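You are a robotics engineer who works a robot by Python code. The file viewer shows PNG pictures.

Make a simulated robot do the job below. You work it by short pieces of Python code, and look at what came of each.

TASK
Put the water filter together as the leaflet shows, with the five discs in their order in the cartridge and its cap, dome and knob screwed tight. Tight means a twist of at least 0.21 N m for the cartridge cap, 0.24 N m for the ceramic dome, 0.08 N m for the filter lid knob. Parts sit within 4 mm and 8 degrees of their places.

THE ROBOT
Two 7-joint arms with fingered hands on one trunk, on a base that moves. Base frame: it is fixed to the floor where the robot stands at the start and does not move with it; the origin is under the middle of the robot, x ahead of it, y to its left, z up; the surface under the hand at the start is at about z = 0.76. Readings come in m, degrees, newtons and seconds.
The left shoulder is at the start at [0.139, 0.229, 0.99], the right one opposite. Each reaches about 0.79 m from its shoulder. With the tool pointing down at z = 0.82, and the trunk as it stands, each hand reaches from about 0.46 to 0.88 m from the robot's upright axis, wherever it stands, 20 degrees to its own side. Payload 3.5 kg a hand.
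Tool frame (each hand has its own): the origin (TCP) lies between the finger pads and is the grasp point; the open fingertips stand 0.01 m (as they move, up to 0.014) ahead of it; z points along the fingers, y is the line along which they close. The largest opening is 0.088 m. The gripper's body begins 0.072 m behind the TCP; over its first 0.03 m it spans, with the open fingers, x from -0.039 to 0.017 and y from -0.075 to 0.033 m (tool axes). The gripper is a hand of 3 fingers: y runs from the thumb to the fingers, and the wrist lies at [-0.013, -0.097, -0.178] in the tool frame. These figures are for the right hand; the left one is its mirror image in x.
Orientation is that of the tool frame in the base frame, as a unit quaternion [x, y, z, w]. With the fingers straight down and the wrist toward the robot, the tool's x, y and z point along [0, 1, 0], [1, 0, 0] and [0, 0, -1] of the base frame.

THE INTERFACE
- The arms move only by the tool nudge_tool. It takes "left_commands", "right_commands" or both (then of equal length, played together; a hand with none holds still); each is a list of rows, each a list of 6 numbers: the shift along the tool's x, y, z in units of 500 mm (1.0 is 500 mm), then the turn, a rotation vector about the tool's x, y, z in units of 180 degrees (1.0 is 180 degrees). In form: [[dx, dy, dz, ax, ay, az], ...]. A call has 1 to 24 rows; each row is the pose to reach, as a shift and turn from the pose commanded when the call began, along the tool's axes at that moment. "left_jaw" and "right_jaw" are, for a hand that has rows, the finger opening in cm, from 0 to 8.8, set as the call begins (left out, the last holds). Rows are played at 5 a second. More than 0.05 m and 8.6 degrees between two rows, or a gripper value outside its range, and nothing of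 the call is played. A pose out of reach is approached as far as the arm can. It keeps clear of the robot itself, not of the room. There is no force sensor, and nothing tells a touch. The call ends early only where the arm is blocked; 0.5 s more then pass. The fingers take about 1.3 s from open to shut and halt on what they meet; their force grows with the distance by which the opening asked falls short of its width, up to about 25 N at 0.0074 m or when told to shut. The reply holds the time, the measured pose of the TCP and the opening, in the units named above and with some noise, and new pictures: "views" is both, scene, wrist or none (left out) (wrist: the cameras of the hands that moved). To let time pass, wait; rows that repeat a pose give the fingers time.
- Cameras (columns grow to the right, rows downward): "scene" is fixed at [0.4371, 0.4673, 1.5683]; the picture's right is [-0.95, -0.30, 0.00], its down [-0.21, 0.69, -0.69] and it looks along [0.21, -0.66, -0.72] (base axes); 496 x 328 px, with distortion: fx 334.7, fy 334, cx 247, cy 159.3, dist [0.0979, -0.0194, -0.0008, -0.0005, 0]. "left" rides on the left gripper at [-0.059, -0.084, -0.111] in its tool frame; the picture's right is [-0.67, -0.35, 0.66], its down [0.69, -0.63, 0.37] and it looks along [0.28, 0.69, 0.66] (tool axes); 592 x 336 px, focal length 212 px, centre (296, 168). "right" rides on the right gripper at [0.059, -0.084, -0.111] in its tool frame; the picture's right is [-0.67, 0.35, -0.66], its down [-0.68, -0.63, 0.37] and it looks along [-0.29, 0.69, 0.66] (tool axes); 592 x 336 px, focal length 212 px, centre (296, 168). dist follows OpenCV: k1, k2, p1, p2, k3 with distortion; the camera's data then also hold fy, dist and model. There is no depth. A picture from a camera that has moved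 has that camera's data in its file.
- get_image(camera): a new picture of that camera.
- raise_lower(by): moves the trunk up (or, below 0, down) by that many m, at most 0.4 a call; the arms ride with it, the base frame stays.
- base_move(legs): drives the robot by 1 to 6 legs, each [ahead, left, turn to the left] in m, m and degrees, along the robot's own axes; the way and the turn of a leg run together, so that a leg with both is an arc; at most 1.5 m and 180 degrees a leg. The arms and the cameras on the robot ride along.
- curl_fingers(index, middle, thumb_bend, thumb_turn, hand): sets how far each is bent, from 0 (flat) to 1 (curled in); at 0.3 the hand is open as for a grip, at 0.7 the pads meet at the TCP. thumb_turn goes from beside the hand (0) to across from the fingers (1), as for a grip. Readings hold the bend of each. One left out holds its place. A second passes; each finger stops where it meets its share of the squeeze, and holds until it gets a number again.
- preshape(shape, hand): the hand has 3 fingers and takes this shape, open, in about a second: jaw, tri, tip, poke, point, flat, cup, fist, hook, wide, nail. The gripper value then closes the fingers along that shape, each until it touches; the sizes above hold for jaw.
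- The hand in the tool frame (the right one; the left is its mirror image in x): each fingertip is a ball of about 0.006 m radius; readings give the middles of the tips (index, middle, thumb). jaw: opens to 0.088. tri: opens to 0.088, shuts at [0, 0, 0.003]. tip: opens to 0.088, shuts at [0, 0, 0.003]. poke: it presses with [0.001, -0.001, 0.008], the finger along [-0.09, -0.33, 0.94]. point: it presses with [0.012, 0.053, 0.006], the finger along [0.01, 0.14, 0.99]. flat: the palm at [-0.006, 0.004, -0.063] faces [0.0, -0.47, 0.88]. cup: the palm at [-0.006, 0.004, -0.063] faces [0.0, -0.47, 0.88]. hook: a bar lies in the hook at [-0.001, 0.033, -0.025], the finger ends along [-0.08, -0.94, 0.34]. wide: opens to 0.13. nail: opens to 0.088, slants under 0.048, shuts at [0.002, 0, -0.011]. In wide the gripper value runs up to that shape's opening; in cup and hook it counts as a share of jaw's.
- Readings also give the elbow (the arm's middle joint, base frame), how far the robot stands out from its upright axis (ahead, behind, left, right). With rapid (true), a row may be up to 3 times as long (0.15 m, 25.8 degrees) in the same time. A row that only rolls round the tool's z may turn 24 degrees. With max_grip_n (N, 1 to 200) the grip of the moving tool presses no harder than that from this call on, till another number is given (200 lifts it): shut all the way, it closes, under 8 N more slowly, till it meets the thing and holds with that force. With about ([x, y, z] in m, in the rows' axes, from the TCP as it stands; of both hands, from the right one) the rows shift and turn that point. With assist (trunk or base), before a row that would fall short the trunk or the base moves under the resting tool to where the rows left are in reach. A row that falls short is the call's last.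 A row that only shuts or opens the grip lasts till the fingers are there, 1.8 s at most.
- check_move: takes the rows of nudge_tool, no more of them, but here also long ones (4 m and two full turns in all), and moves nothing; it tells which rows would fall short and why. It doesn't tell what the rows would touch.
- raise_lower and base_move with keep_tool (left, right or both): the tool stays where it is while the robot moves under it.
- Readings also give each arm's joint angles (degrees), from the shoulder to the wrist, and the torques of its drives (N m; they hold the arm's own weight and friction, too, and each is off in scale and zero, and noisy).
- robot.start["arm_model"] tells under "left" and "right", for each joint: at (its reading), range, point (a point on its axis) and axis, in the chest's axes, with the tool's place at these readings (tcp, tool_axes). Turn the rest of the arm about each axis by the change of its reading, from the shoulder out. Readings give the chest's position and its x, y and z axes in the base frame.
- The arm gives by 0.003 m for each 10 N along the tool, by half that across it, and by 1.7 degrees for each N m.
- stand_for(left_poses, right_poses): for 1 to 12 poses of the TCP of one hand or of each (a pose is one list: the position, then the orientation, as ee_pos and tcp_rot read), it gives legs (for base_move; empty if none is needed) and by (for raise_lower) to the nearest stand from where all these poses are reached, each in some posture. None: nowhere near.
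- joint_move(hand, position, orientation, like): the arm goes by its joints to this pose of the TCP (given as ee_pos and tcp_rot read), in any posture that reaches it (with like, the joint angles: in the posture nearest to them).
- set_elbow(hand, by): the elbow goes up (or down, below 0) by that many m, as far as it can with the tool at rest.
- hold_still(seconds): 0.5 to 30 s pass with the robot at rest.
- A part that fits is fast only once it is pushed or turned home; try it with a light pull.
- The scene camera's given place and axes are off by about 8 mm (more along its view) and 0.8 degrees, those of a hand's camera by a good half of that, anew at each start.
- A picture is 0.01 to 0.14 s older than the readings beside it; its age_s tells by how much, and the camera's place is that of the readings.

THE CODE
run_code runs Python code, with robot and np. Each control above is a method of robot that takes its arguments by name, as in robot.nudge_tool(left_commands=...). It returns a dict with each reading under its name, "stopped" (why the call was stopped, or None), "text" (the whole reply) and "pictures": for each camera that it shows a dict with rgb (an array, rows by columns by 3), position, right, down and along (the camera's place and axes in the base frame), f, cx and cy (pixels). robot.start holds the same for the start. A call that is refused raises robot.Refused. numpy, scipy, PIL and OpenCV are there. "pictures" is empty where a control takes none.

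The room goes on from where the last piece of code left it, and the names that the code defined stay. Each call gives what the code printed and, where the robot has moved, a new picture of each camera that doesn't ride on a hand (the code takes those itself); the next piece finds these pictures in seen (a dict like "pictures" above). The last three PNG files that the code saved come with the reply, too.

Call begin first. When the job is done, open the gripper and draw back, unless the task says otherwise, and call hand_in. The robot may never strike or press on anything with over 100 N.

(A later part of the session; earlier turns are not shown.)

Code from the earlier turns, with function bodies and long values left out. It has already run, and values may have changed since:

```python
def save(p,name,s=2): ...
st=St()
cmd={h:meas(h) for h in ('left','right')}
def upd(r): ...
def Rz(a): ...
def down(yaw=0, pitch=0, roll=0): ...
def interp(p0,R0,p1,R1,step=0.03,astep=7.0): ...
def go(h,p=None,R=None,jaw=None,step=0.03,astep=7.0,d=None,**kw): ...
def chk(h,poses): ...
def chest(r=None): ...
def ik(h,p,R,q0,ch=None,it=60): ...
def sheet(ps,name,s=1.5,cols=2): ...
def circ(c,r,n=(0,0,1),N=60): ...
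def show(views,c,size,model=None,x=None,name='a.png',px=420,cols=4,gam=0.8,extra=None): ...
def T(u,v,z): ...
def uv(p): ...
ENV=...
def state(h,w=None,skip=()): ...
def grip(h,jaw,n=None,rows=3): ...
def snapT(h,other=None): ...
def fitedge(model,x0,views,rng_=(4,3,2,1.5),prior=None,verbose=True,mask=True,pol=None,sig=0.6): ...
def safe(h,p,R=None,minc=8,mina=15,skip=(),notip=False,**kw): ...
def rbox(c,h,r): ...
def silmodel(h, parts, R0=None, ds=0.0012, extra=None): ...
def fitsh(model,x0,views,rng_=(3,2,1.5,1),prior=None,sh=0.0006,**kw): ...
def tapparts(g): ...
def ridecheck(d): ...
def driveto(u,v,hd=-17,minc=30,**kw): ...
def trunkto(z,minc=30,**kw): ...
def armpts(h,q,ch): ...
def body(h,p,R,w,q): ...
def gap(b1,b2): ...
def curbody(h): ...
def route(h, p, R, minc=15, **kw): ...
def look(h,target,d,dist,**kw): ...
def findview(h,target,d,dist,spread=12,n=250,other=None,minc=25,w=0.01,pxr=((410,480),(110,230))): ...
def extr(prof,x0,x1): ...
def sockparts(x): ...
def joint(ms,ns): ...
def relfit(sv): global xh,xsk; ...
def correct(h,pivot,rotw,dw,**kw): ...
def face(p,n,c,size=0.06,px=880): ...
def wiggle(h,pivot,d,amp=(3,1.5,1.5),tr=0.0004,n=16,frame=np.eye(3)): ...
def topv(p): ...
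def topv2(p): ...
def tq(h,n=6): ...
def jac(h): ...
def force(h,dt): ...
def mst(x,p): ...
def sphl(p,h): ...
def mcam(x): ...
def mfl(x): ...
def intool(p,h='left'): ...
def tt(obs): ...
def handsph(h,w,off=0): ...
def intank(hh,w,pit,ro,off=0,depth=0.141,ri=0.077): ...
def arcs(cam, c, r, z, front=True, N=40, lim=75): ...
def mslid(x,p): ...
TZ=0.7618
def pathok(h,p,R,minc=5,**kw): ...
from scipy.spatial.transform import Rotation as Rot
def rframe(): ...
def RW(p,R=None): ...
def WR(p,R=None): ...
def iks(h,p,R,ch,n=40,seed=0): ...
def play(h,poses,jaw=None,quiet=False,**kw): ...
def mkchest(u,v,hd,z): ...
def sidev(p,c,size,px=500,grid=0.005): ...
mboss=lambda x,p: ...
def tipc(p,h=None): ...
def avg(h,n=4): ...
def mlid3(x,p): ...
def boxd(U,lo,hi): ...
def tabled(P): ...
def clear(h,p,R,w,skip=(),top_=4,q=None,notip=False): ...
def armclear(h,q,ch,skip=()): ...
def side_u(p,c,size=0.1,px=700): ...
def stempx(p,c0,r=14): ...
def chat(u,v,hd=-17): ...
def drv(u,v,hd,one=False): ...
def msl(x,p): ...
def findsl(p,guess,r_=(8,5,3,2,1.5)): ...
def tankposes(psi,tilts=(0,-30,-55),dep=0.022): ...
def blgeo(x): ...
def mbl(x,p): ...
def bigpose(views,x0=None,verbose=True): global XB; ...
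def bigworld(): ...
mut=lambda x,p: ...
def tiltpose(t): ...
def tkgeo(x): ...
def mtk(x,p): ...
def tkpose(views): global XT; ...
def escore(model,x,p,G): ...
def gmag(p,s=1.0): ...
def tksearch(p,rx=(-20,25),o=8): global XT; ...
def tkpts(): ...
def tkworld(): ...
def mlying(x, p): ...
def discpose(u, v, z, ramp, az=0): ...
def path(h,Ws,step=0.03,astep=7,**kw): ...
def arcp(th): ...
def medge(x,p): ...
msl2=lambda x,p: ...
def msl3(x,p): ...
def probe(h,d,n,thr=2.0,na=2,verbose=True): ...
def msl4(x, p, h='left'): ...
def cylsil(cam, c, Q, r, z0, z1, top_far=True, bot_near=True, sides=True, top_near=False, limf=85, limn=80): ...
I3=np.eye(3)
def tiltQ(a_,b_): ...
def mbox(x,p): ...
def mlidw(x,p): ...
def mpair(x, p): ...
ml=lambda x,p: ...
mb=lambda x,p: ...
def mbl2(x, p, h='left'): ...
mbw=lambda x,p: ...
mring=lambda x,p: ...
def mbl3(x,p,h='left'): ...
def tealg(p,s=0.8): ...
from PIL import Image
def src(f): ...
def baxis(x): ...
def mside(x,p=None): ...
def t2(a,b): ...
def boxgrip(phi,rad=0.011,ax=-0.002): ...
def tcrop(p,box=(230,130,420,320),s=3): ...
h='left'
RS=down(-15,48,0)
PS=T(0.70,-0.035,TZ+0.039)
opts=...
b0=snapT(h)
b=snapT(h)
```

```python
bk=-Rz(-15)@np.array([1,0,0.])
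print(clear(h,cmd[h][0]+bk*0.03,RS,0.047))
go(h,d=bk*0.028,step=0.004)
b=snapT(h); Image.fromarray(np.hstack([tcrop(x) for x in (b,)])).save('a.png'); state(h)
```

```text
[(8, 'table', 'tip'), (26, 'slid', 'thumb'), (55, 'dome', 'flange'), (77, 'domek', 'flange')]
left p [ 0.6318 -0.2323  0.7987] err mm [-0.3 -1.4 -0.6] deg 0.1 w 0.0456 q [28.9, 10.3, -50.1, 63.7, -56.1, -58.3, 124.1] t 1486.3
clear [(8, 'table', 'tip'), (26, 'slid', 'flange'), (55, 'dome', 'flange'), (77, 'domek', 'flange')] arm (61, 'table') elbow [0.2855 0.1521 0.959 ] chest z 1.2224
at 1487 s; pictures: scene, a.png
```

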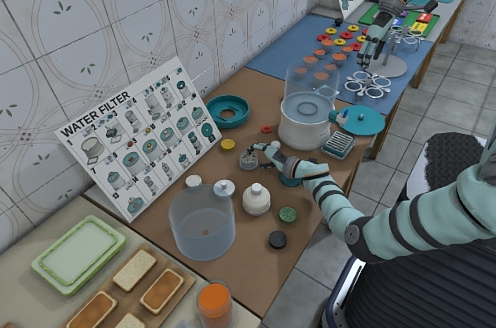

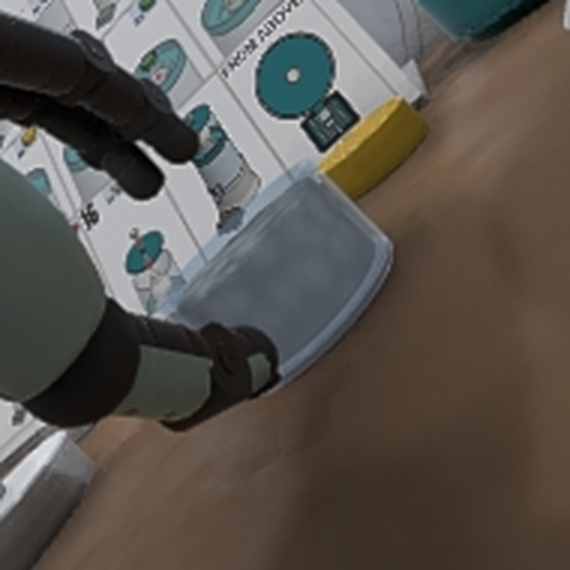

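```python
go(h,d=bk*0.012+[0,0,0.004],step=0.006)
go(h,d=[0,0,0.06],step=0.015)
XB=T(0.705,-0.035,TZ)
print(safe(h,XB+[0,0,0.11],down(-40,0,0),jaw=7.6,astep=6))
b1=snapT(h)
def mup(x,p): return cylsil(p['position'],np.r_[x[:2],0],I3,0.029,x[2],x[2]+0.0305)
x0=np.r_[XB[:2],TZ]
show([b,b1],XB+[0,0,0.015],0.10,mup,x0,name='a.png',px=600)
```

```text
left p [ 0.621  -0.2303  0.8039] err mm [ 0.5 -2.5  0.6] deg 0.1 w 0.0456 q [26.7, 11.0, -50.0, 67.9, -55.4, -59.2, 121.7] t 1488.0
left p [ 0.6198 -0.2286  0.8626] err mm [-0.7 -0.8 -0.7] deg 0.1 w 0.0456 q [25.8, 14.5, -47.2, 83.2, -44.0, -61.7, 106.8] t 1489.4
left p [ 0.6632 -0.2408  0.8711] err mm [-0.8 -1.2 -0.7] deg 0.4 w 0.0754 q [55.4, 25.0, -48.6, 68.8, 56.5, -65.4, 43.6] t 1491.6
True
at 1492 s; pictures: scene, a.png
```

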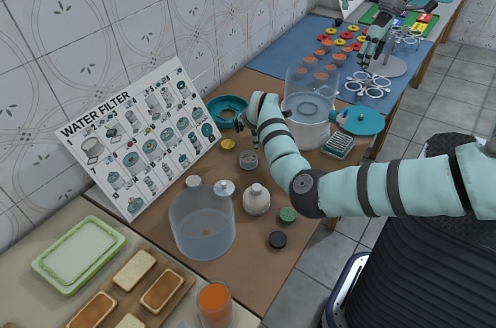

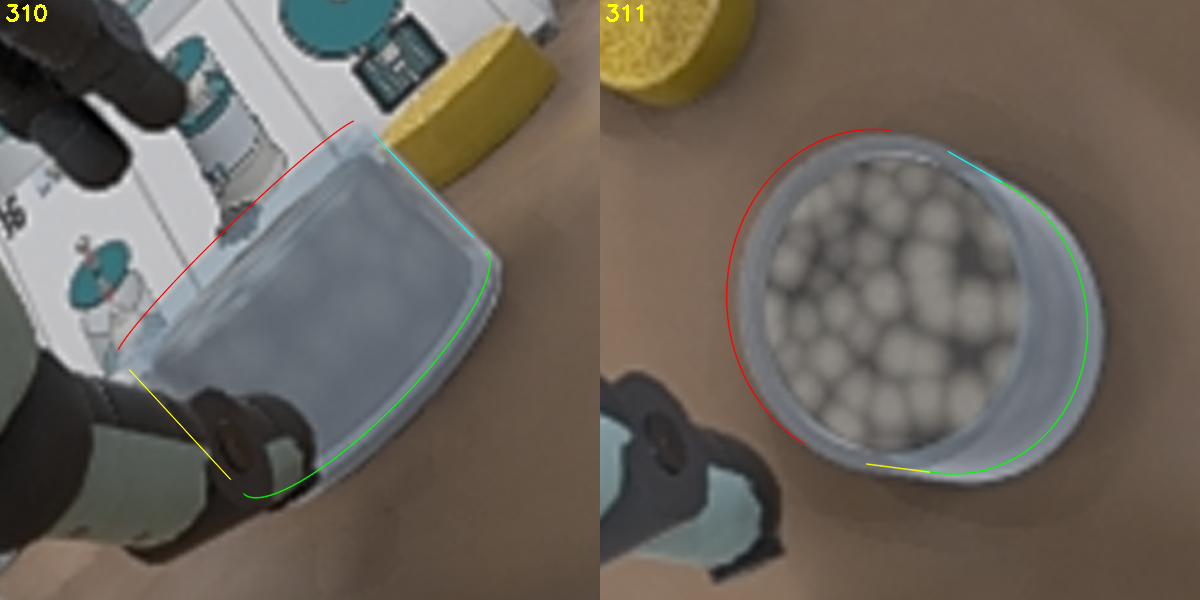

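```python
xq=fitedge(mup,np.r_[T(0.701,-0.036,0)[:2],TZ],[b,b1],rng_=(4,3,2,1.5),prior=[0.01,0.01,0.002]); print(uv(np.r_[xq[:2],0]),xq)
show([b,b1],XB+[0,0,0.015],0.10,mup,xq,name='a.png',px=500)
def intank2(hh,w,pit,ro,lift=0,depth=0.141,ri=0.077,h='left',rb=0.029,sh=(0,0)):
    N,A=handsph(h,w); R=down(0,pit,ro); tl=np.arccos(-R[2,2])
    p0=np.array([sh[0],sh[1],rb*np.sin(tl)+lift])-R[:,2]*hh
    P=A[:,:3]@R.T+p0; rr=np.linalg.norm(P[:,:2],axis=1); dz=P[:,2]-depth
    d_=np.where(dz<0,ri-rr,np.hypot(dz,np.maximum(0,np.abs(rr-ri-0.0015)-0.0015)))-A[:,3]; i=d_.argmin(); return round(d_[i]*1000),N[i]
for hh in (0.022,0.026):
  for pit in (0,-4,-7,-10,-13):
    print(hh,pit,[(ro,intank2(hh,0.056,pit,ro),intank2(hh,0.066,pit,ro),min(intank2(hh,0.056,pit,ro,l) for l in (0.02,0.04,0.06))) for ro in (-4,0,4)])
```

```text
fit [ 0.6614 -0.2393  0.7614] [(74, 0.37), (104, 0.13)]
[ 0.7024 -0.0354  0.    ] [ 0.6614 -0.2393  0.7614]
0.022 0 [(-4, (-11, 'flange'), (-11, 'flange'), (0, 'flange')), (0, (-39, 'cam'), (-39, 'cam'), (-1, 'flange')), (4, (-45, 'cam'), (-45, 'cam'), (2, 'flange'))]
0.022 -4 [(-4, (-3, 'flange'), (-3, 'flange'), (7, 'flange')), (0, (-1, 'cam'), (-1, 'cam'), (10, 'flange')), (4, (-2, 'cam'), (-2, 'cam'), (12, 'flange'))]
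0.022 -7 [(-4, (4, 'flange'), (4, 'flange'), (14, 'flange')), (0, (5, 'cam'), (5, 'cam'), (18, 'finger')), (4, (2, 'cam'), (2, 'cam'), (18, 'finger'))]
0.022 -10 [(-4, (10, 'cam'), (10, 'cam'), (14, 'finger')), (0, (6, 'cam'), (6, 'cam'), (15, 'finger')), (4, (7, 'cam'), (7, 'cam'), (16, 'finger'))]
0.022 -13 [(-4, (12, 'finger'), (10, 'finger'), (12, 'finger')), (0, (10, 'cam'), (10, 'cam'), (13, 'finger')), (4, (8, 'cam'), (8, 'cam'), (14, 'finger'))]
0.026 0 [(-4, (-12, 'flange'), (-12, 'flange'), (2, 'flange')), (0, (-8, 'flange'), (-8, 'flange'), (3, 'flange')), (4, (-7, 'flange'), (-7, 'flange'), (6, 'flange'))]
0.026 -4 [(-4, (-2, 'flange'), (-2, 'flange'), (11, 'flange')), (0, (2, 'flange'), (2, 'flange'), (14, 'flange')), (4, (2, 'cam'), (2, 'cam'), (15, 'flange'))]
0.026 -7 [(-4, (6, 'flange'), (6, 'flange'), (16, 'finger')), (0, (8, 'cam'), (8, 'cam'), (17, 'finger')), (4, (6, 'cam'), (6, 'cam'), (18, 'finger'))]
0.026 -10 [(-4, (13, 'flange'), (11, 'finger'), (14, 'finger')), (0, (10, 'cam'), (10, 'cam'), (15, 'finger')), (4, (10, 'cam'), (10, 'cam'), (15, 'finger'))]
0.026 -13 [(-4, (11, 'finger'), (9, 'finger'), (11, 'finger')), (0, (12, 'finger'), (10, 'finger'), (12, 'finger')), (4, (11, 'cam'), (10, 'finger'), (13, 'finger'))]
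at 1492 s; pictures: a.png
```

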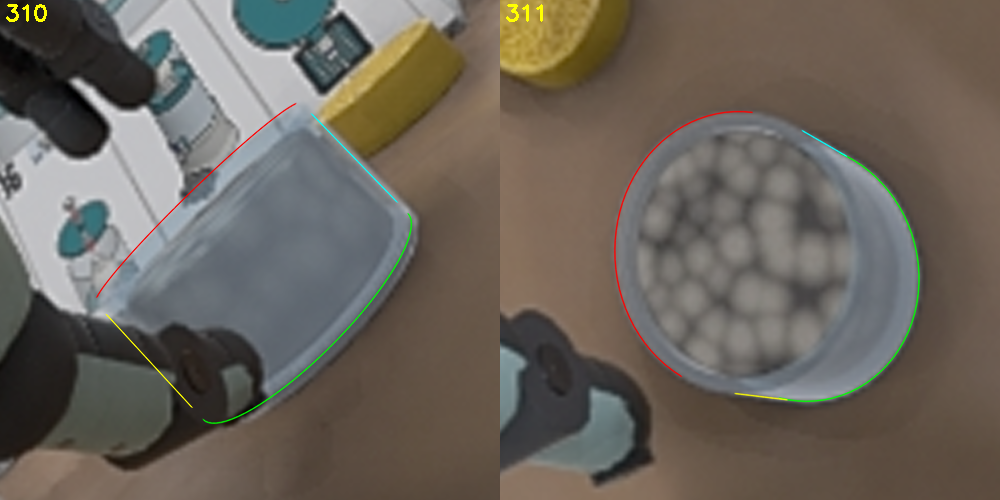

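```python
XB=np.r_[xq[:2],TZ]; ENV['sbox']=('cyl',XB[:2].copy(),0.029,TZ,TZ+0.0305)
print(safe(h,T(0.62,0.06,1.07),down(-40,0,0)))
driveto(0.118,-0.30)
RG=down(-40,-10,-3); RL=down(-40,0,0)
LT=np.array([0.5168,-0.4347,0.864])
print(chk(h,[(XB+[0,0,0.2],RL),(XB+[0,0,0.025],RL),(XB+[0,0,0.29],RG),(LT+[0,0,0.19],RG),(LT+[0,0,0.028],RG)]).split('\n')[0])
a=look('right',LT+[0,0,0.01],T(0.35,0.85,-0.35),0.24,minc=35)
save(a,'a.png',2)
```

```text
left p [ 0.6106 -0.1255  1.0691] err mm [ 0.1 -1.6 -0.9] deg 0.3 w 0.0754 q [58.7, 55.1, -38.1, 109.7, 87.6, -94.3, 63.3] t 1494.3
True
None [0.0212, -0.3197, -17.7] [0.584, 0.251, 0.505, 0.573]
robot [  0.114  -0.299 -17.7  ]
every row is in reach
view [ 0.66   -0.3977  0.9284] [ 28.  33. -28.  85. 118. -31. -54.] clear 44 gap 243
right p [ 0.5153 -0.5744  0.927 ] err mm [ 0.4 -1.1 -1.4] deg 0.2 w 0.0399 q [26.5, 32.8, -27.2, 86.6, 115.4, -30.9, -52.0] t 1500.3
at 1501 s; pictures: scene, a.png
```

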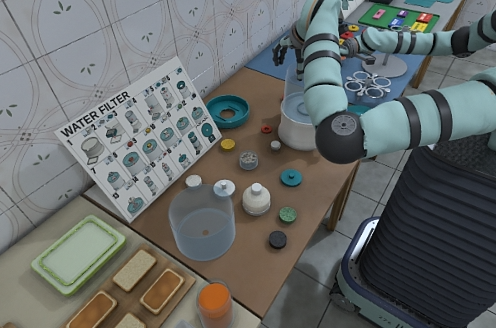

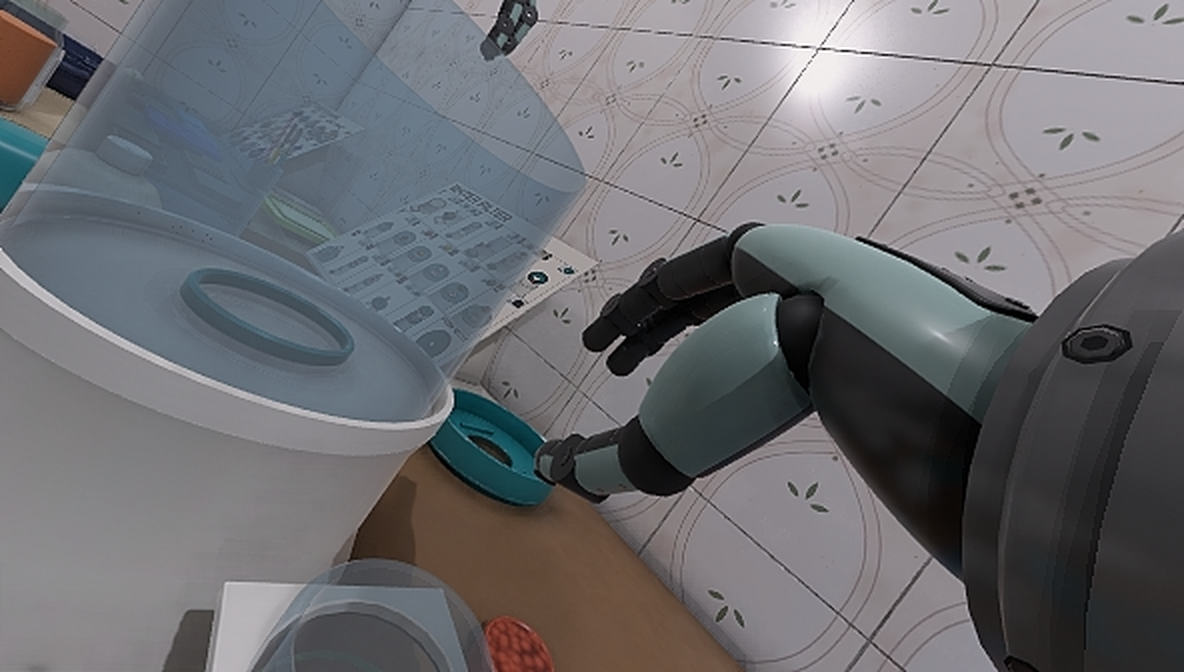

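```python
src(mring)
print(safe(h,LT+[0,0,0.19],RG)); b=snapT(h)
def mrg(x,p): return [circ(x[:3],x[3]),circ(x[:3],x[4])]
x0=np.r_[LT[:2],0.868,0.0305,0.0325]
show([a,b],LT,0.09,mrg,x0,name='a.png',px=700)
show([a,b],LT,0.09,None,None,name='b.png',px=700)
```

```text
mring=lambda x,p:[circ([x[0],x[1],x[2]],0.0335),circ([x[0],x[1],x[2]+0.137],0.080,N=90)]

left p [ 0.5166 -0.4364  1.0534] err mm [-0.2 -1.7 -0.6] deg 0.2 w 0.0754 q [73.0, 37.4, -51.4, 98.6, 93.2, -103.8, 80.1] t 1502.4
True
at 1503 s; pictures: scene, a.png, b.png
```

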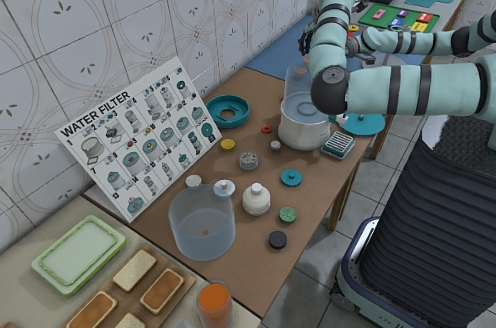

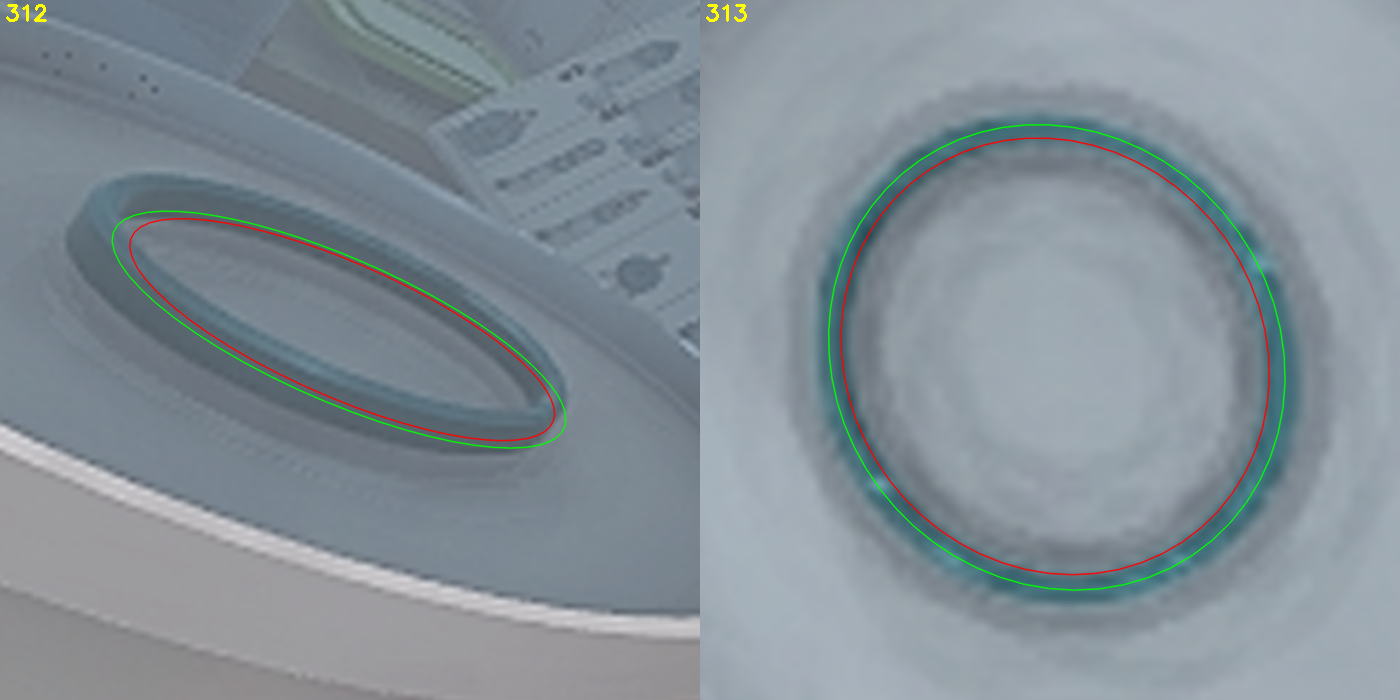

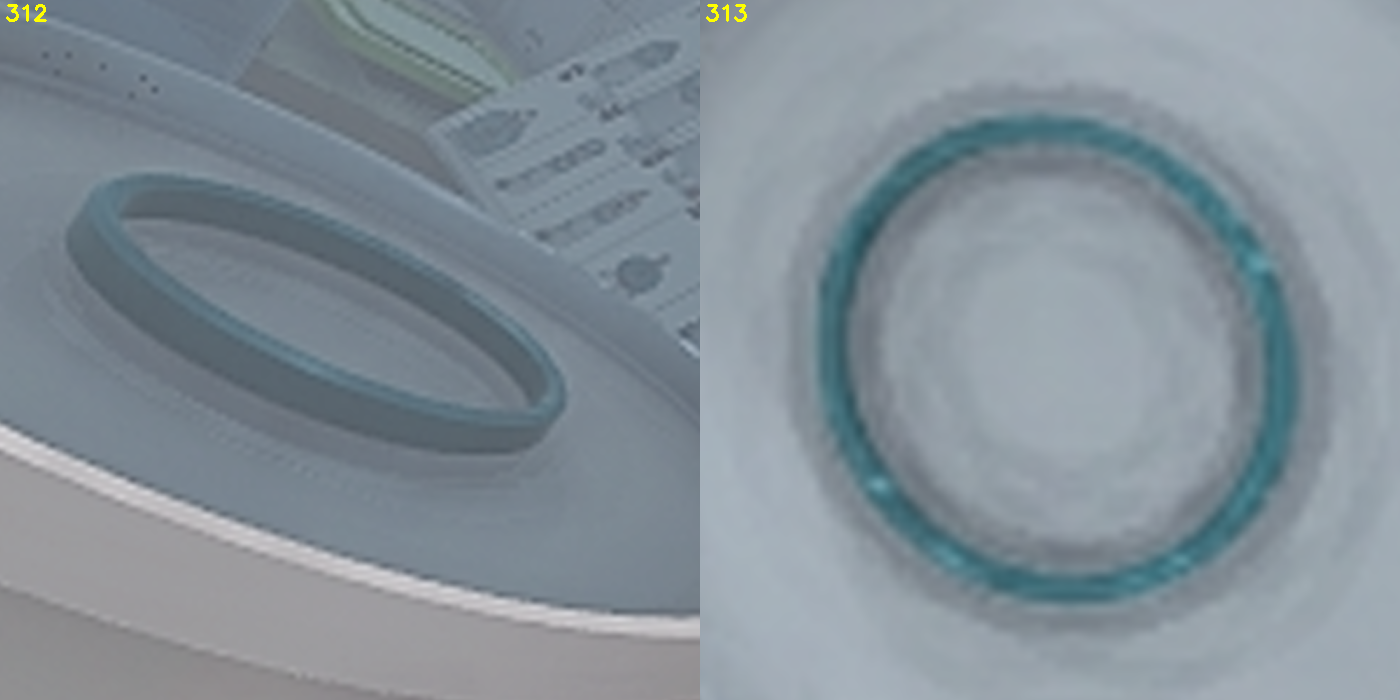

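```python
def mrg(x,p):
    if p['h']=='left': return [circ(x[:3],x[3]),circ(x[:3],x[4])]
    return cylsil(p['position'],np.r_[x[:2],0],I3,x[4],x[5],x[2],sides=False)
xr=fitedge(mrg,np.r_[LT[:2]+[-0.0005,0.0003],0.871,0.0305,0.034,0.8665],[a,b],rng_=(1.5,1.2,1),prior=[0.005]*6,pol=[-1,0.2,0.2])
im1=show([a,b],LT,0.09,mrg,xr,name=None,px=500)
print(safe(h,XB+[0,0,0.26],RL)); print(safe(h,XB+[0,0,0.065],RL,step=0.025))
b2=snapT(h); xq2=fitedge(mup,xq,[b2],rng_=(3,2,1.5),prior=[0.01,0.01,0.0003])
im2=show([b2],XB+[0,0,0.015],0.10,mup,xq2,name=None,px=500)
Image.fromarray(np.hstack([im1,im2])).save('a.png')
```

```text
fit [ 0.5153 -0.4344  0.873   0.0295  0.0336  0.8657] [(60, 0.26), (120, 0.14)]
left p [ 0.6606 -0.2407  1.0213] err mm [-0.8 -1.4 -0.5] deg 0.5 w 0.0754 q [51.2, 56.4, -32.3, 90.3, 86.5, -80.9, 35.0] t 1505.8
True
left p [ 0.6605 -0.2401  0.8266] err mm [-0.9 -0.8 -0.2] deg 0.3 w 0.0754 q [38.8, 42.7, -36.7, 72.7, 67.9, -55.2, 16.5] t 1508.0
True
fit [ 0.6607 -0.2399  0.762 ] [(94, 0.14)]
at 1508 s; pictures: scene, a.png
```

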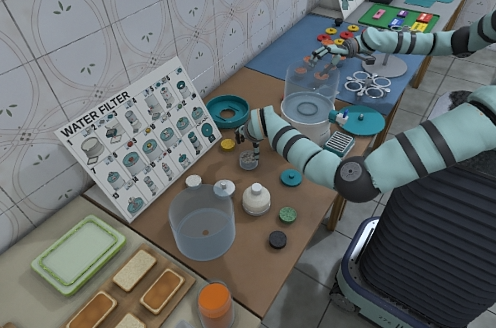

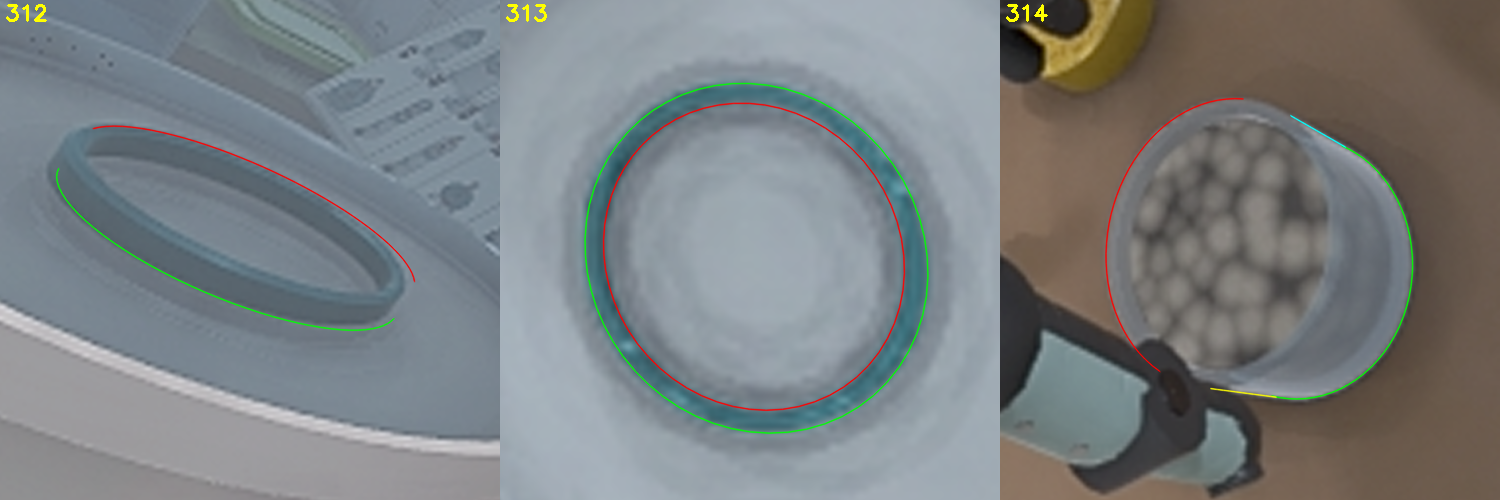

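```python
RING=np.array([0.5150,-0.4344,0.866])
XB=np.r_[xq2[:2],TZ]
go(h,XB+[0.0006,0.0006,0.0245],RL,step=0.01)
grip(h,6.4); grip(h,5.7); grip(h,5.15)
b0=snapT(h)
go(h,d=[0,0,0.012],step=0.004)
go(h,cmd[h][0]+[0,0,0.004],RG,astep=3.5)
b1=snapT(h); upd(robot.hold_still(seconds=4)); b2=snapT(h); print(st.r['left_grip_width'],st.r['left_fingertips'])
Image.fromarray(np.hstack([tcrop(x) for x in (b0,b1,b2)])).save('a.png')
```

```text
left p [ 0.6601 -0.2409  0.7867] err mm [-1.2 -1.6  0.4] deg 0.3 w 0.0754 q [38.3, 38.7, -37.7, 65.2, 66.4, -49.0, 10.4] t 1509.7
left p [ 0.6601 -0.2407  0.7871] err mm [-1.2 -1.4  0.8] deg 0.3 w 0.0647 q [38.3, 38.8, -37.7, 65.3, 66.3, -49.1, 10.5] t 1510.9
   tips [[-0.0061, 0.0387, 0.0047], [0.0067, 0.0361, 0.0027], [-0.0001, -0.0377, 0.0033]] bend [0.41, 0.41, 0.4, 0.99]
left p [ 0.6601 -0.2407  0.7871] err mm [-1.2 -1.4  0.8] deg 0.3 w 0.057 q [38.3, 38.8, -37.7, 65.3, 66.3, -49.1, 10.6] t 1512.4
   tips [[-0.0066, 0.0346, 0.0045], [0.0072, 0.0351, 0.0028], [-0.0009, -0.0361, 0.0024]] bend [0.44, 0.44, 0.45, 0.99]
left p [ 0.6601 -0.2407  0.7872] err mm [-1.2 -1.4  0.9] deg 0.3 w 0.0534 q [38.3, 38.8, -37.7, 65.3, 66.3, -49.1, 10.6] t 1513.7
   tips [[-0.0067, 0.0338, 0.003], [0.0069, 0.034, 0.0029], [-0.0003, -0.0317, 0.0032]] bend [0.45, 0.45, 0.46, 1.0]
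left p [ 0.6598 -0.2405  0.7979] err mm [-1.5 -1.2 -0.4] deg 0.3 w 0.0527 q [38.4, 39.9, -37.4, 67.6, 66.5, -50.9, 12.5] t 1515.2
left p [ 0.6601 -0.2411  0.8023] err mm [-1.2 -1.8  0. ] deg 0.1 w 0.0527 q [45.2, 37.6, -38.9, 58.5, 77.1, -63.2, 12.0] t 1516.3
0.0526 [[-0.007, 0.0328, 0.0031], [0.0069, 0.0329, 0.0027], [0.0004, -0.0325, 0.0022]]
at 1521 s; pictures: scene, a.png
```

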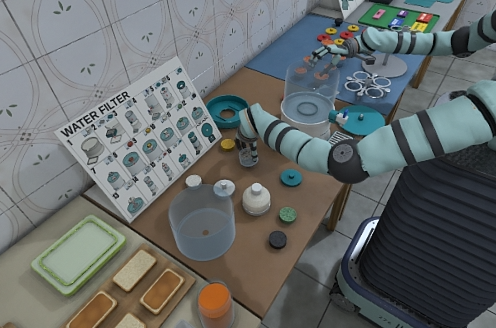

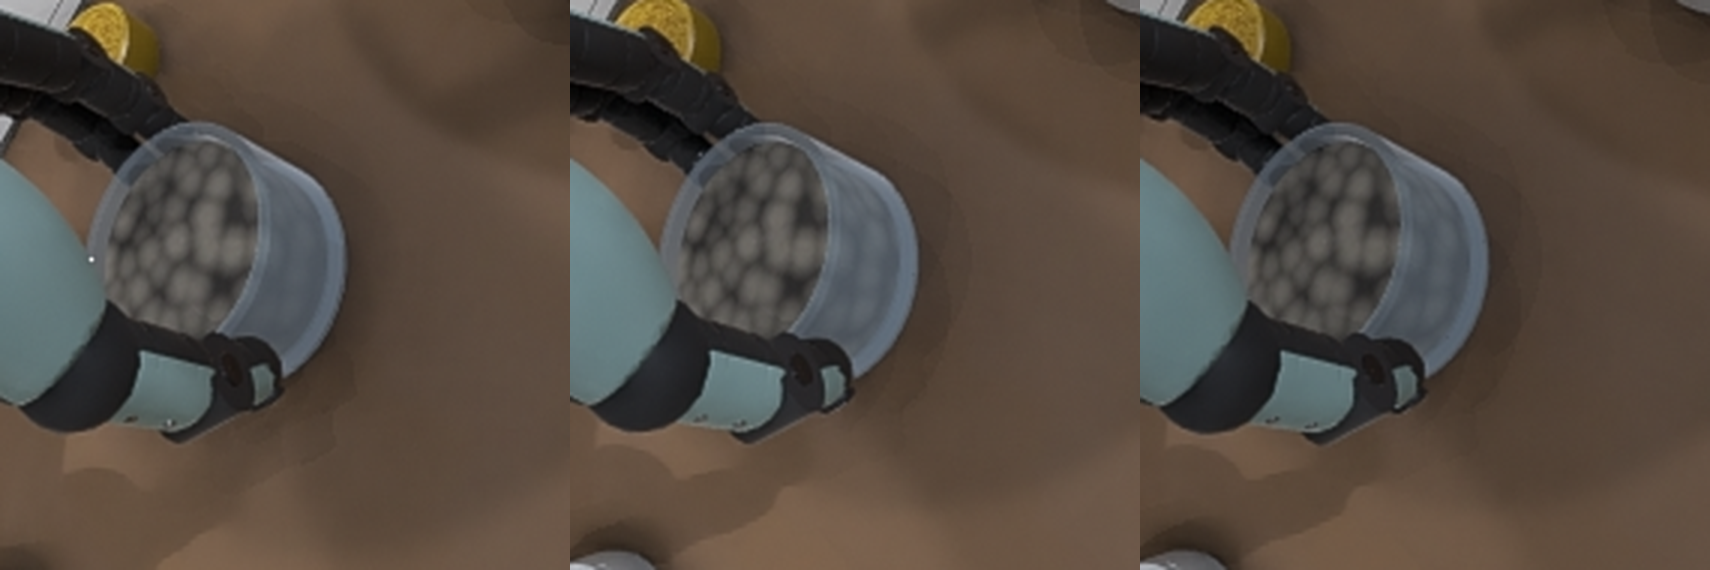

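```python
grip(h,4.83)
b3=snapT(h); upd(robot.hold_still(seconds=5)); b4=snapT(h); print(st.r['left_grip_width'],st.r['left_fingertips'])
Image.fromarray(np.hstack([tcrop(x) for x in (b2,b3,b4)])).save('a.png')
def inhand(r,z0,z1,h='left',**kw):
    def m(x,p):
        P_,R_=p['T'][h]; Q=R_@Rot.from_rotvec([x[3]*np.pi/0.18,x[4]*np.pi/0.18,0]).as_matrix()@np.diag([1,-1,-1.])
        return cylsil(p['position'],P_+R_@x[:3],Q,r,z0,z1,**kw)
    return m
mh=inhand(0.029,0,0.0305)
for b_ in (b0,b2,b3,b4): xh=fitedge(mh,[0,0,0.025,0,0],[b_],rng_=(3,2,1.5),prior=[0.005,0.005,0.003,0.005,0.005])
show([b4],cmd[h][0],0.10,mh,xh,name='b.png',px=600)
```

```text
left p [ 0.6601 -0.2411  0.8022] err mm [-1.2 -1.8 -0.1] deg 0.3 w 0.0518 q [45.2, 37.6, -38.9, 58.5, 77.0, -63.1, 12.0] t 1522.4
   tips [[-0.0069, 0.0323, 0.0043], [0.0069, 0.0329, 0.0027], [-0.0003, -0.0317, 0.003]] bend [0.46, 0.46, 0.47, 1.0]
0.0507 [[-0.0087, 0.0324, 0.0031], [0.0078, 0.033, 0.0032], [0.0005, -0.0317, 0.0022]]
fit [ 0.0009  0.0013  0.026   0.0013 -0.0004] [(49, 0.11)]
fit [ 0.0019  0.0022  0.0257  0.0007 -0.0014] [(45, 0.1)]
fit [ 0.0022  0.0019  0.0257  0.0007 -0.0007] [(45, 0.1)]
fit [ 0.0026  0.0022  0.026   0.0006 -0.001 ] [(46, 0.14)]
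at 1528 s; pictures: scene, a.png, b.png
```

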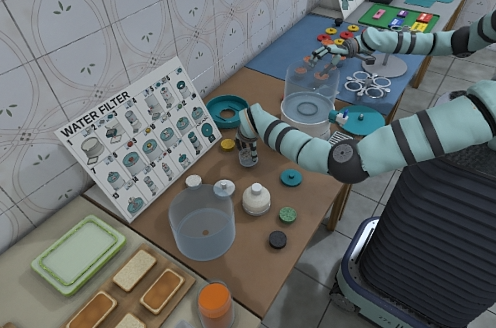

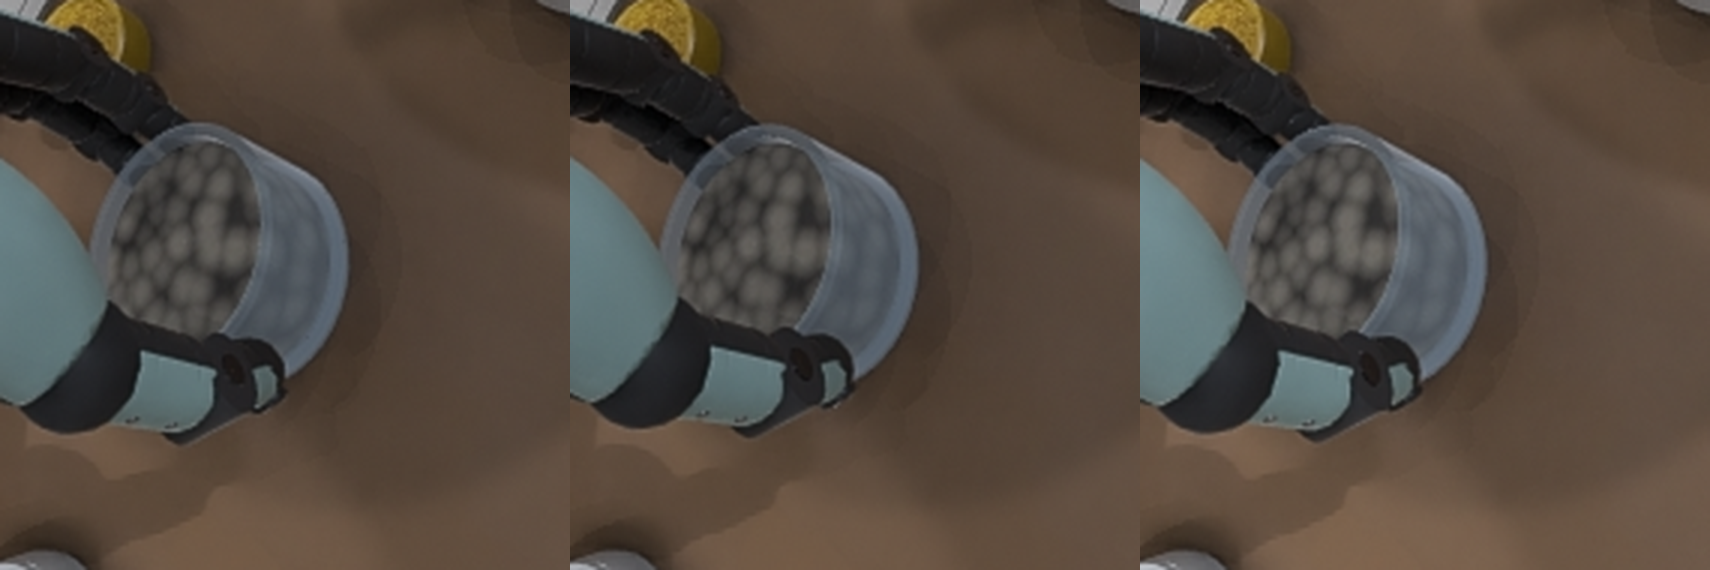

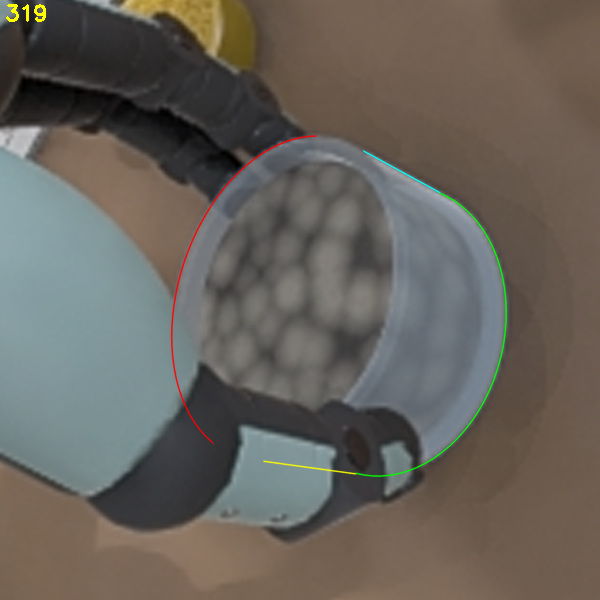

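```python
off=np.array([0.0015,0.002,0.026])
PT=RING+[0,0,0.0053]-RG@off
print(PT, clear(h,PT,RG,0.056,top_=3))
W=[(np.r_[cmd[h][0][:2],0.95],RG),(np.r_[(cmd[h][0][:2]*0.7+PT[:2]*0.3),1.055],RG),(np.r_[PT[:2],1.058],RG)]
print([clear(h,*w_,0.056,top_=1,skip=('sbox',)) for w_ in W])
path(h,W,step=0.025)
b=snapT(h); print(st.r['left_grip_width'],st.r['left_fingertips'])
if st.r['left_grip_width']>0.0488:
    go(h,PT+[0,0,0.05],step=0.015)
    b1=snapT(h); a1=snapT('right'); print(st.r['left_grip_width'])
    sheet([b1,a1],'a.png',2,1)
```

```text
[ 0.5169 -0.4361  0.8973] [(8, 'stand', 'tip'), (14, 'lower', 'flange'), (54, 'tap', 'thumb')]
[[(135, 'lower', 'cam')], [(89, 'lower', 'tip')], [(54, 'lower', 'tip')]]
left p [ 0.517  -0.4391  1.0579] err mm [ 0.1 -3.  -0.1] deg 0.1 w 0.0508 q [73.3, 36.8, -51.2, 97.7, 93.5, -104.0, 79.8] t 1533.3
0.0508 [[-0.007, 0.0322, 0.0043], [0.0078, 0.033, 0.0032], [0.0005, -0.0317, 0.0022]]
left p [ 0.5163 -0.4367  0.9469] err mm [-0.6 -0.6 -0.4] deg 0.2 w 0.0508 q [61.2, 32.8, -54.2, 95.0, 76.7, -93.2, 72.9] t 1535.8
0.0508
at 1537 s; pictures: scene, a.png
```

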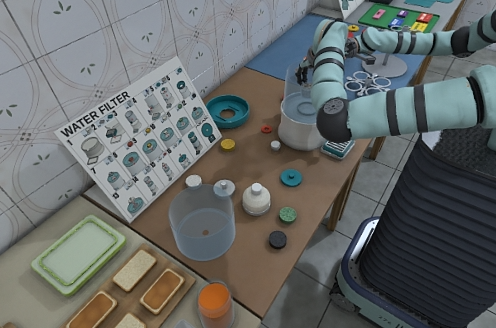

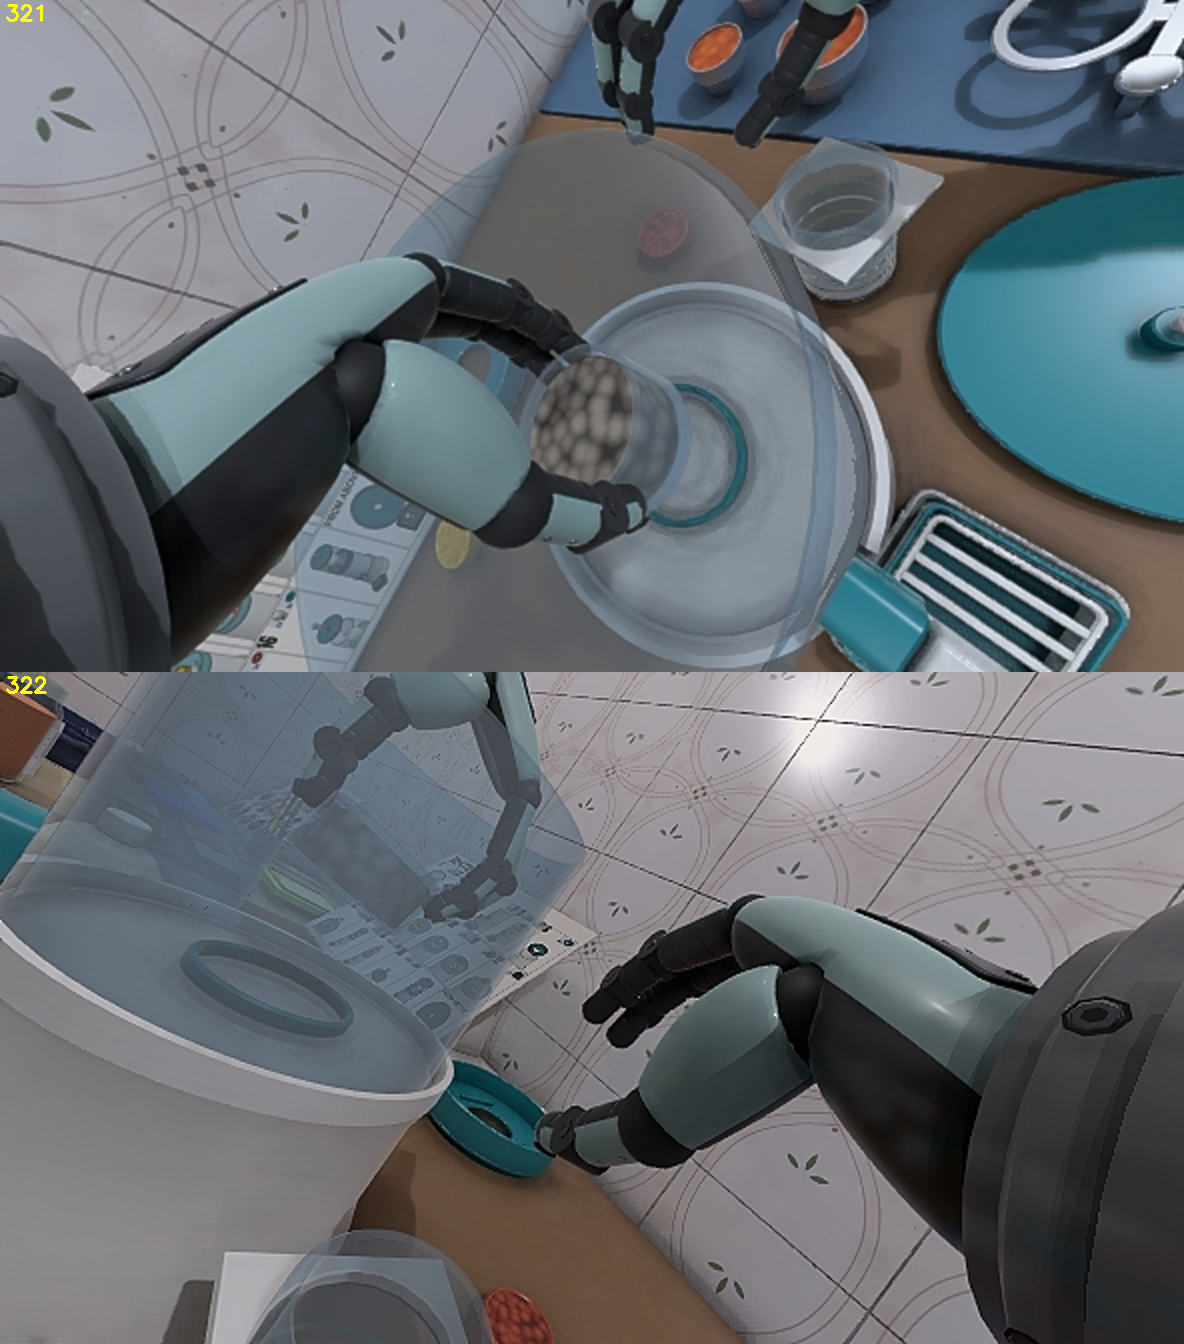

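```python
go(h,PT+[0,0,0.009],step=0.01)
b1=snapT(h); a1=snapT('right'); print(st.r['left_grip_width'])
xh=fitedge(mh,[0.002,0.002,0.026,0.0007,-0.001],[b1],rng_=(2,1.5),prior=[0.003,0.003,0.001,0.003,0.003])
show([b1,a1],RING+[0,0,0.015],0.10,mh,xh,name='a.png',px=750,extra=[circ(RING+[0,0,0.006],0.0303),circ(RING+[0,0,0.006],0.0335)])
show([b1,a1],RING+[0,0,0.015],0.10,name='b.png',px=750)
P_,R_=b1['T']['left']; print((P_+R_@xh[:3]-RING)*1000)
```

```text
left p [ 0.5162 -0.4377  0.9071] err mm [-0.7 -1.6  0.8] deg 0.1 w 0.0508 q [57.6, 30.9, -55.8, 91.8, 70.7, -87.8, 69.5] t 1538.3
0.0508
fit [ 0.0022  0.0022  0.0253 -0.     -0.0021] [(46, 0.19)]
[-0.117  -1.1433 15.604 ]
at 1539 s; pictures: scene, a.png, b.png
```

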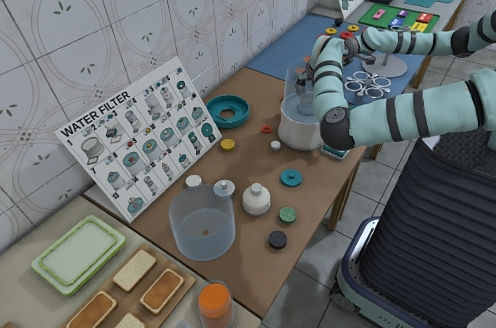

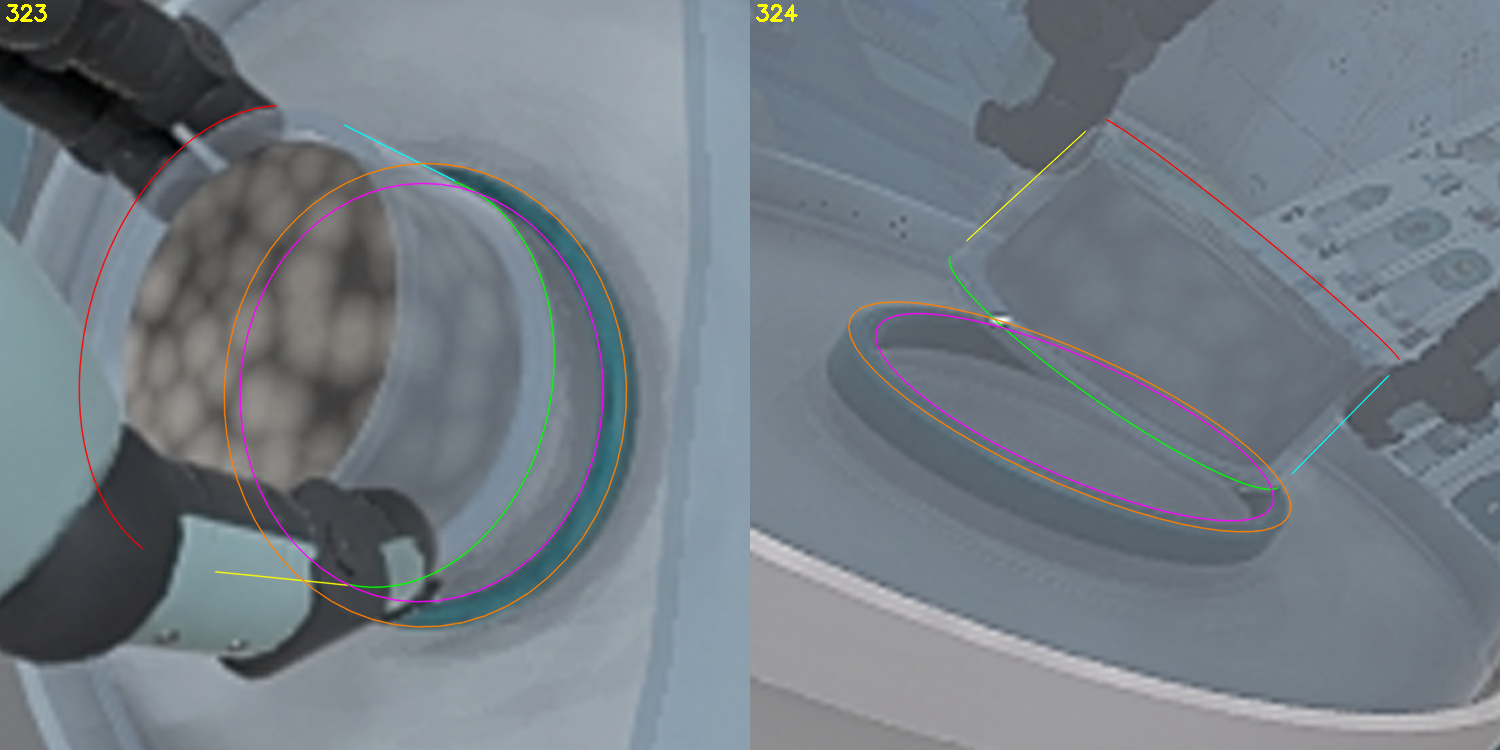

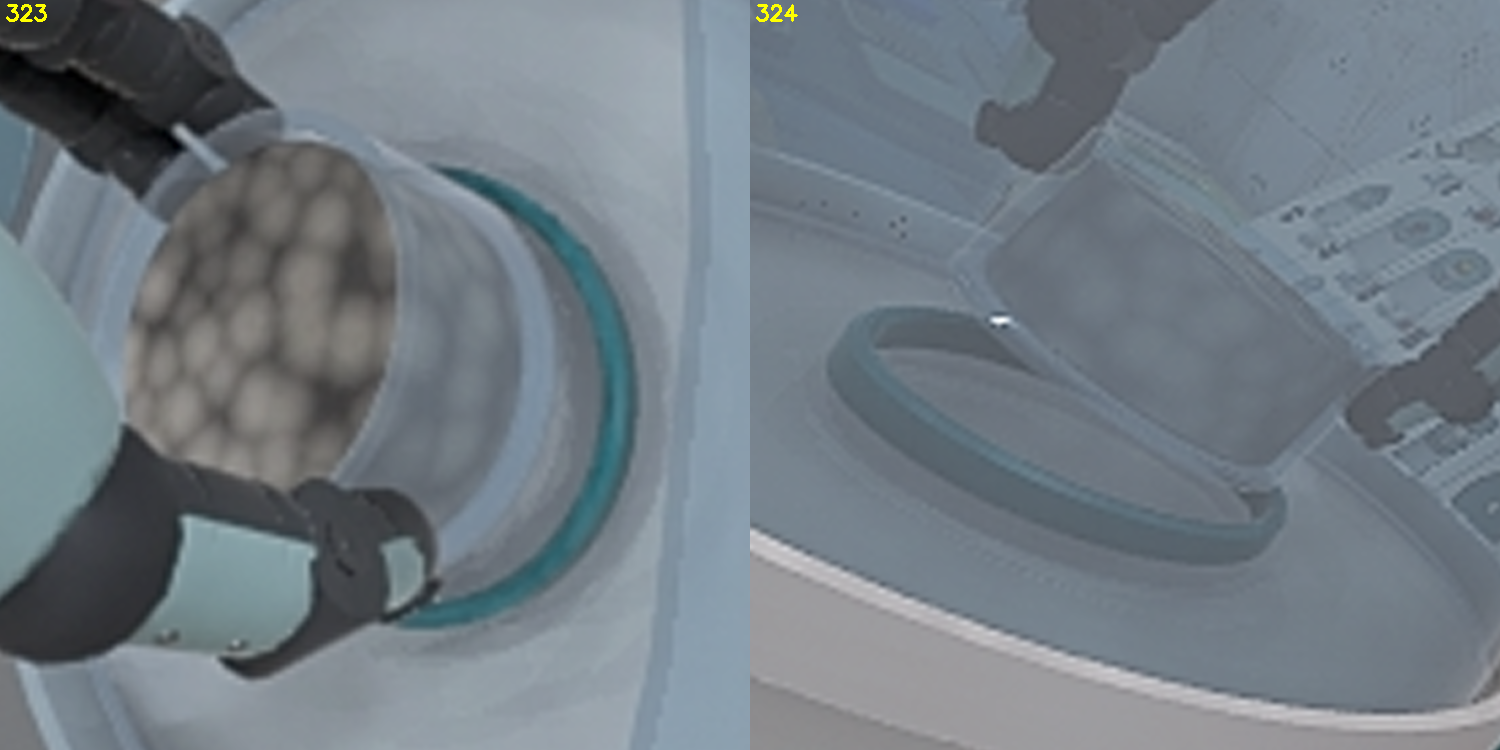

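```python
fd=Rz(-40)@np.array([1,0,0.])
go(h,d=-fd*0.002+[-0.0003,0,-0.003])
probe(h,[0,0,-0.0015],6,thr=1.5)
b1=snapT(h); a1=snapT('right'); P_,R_=b1['T']['left']; print((P_+R_@xh[:3]-RING)*1000)
show([b1,a1],RING+[0,0,0.015],0.10,name='b.png',px=750)
```

```text
left p [ 0.5147 -0.4365  0.9037] err mm [-0.3 -1.6  0.4] deg 0.1 w 0.0508 q [57.1, 31.1, -55.9, 92.3, 70.2, -87.6, 69.6] t 1539.7
  p [ 0.5147 -0.4355  0.9029] lag 0.6 F [ 0.2 -0.1 -0.5] w 0.0508
  p [ 0.5147 -0.4369  0.9009] lag 0.1 F [ 0.3 -0.4 -0.4] w 0.0508
  p [ 0.5155 -0.4361  0.8993] lag -0.1 F [ 0.5 -0.6 -0.8] w 0.0508
  p [ 0.5142 -0.4357  0.8973] lag -0.5 F [ 0.2 -0.4 -0.4] w 0.0509
  p [ 0.5162 -0.4369  0.8948] lag -1.5 F [ 0.  -0.  -0.5] w 0.0500
  p [ 0.5145 -0.435   0.895 ] lag 0.2 F [ 1.1 -0.2 -2.9] w 0.0507
[-1.5122  1.5541  3.6036]
at 1552 s; pictures: scene, b.png
```

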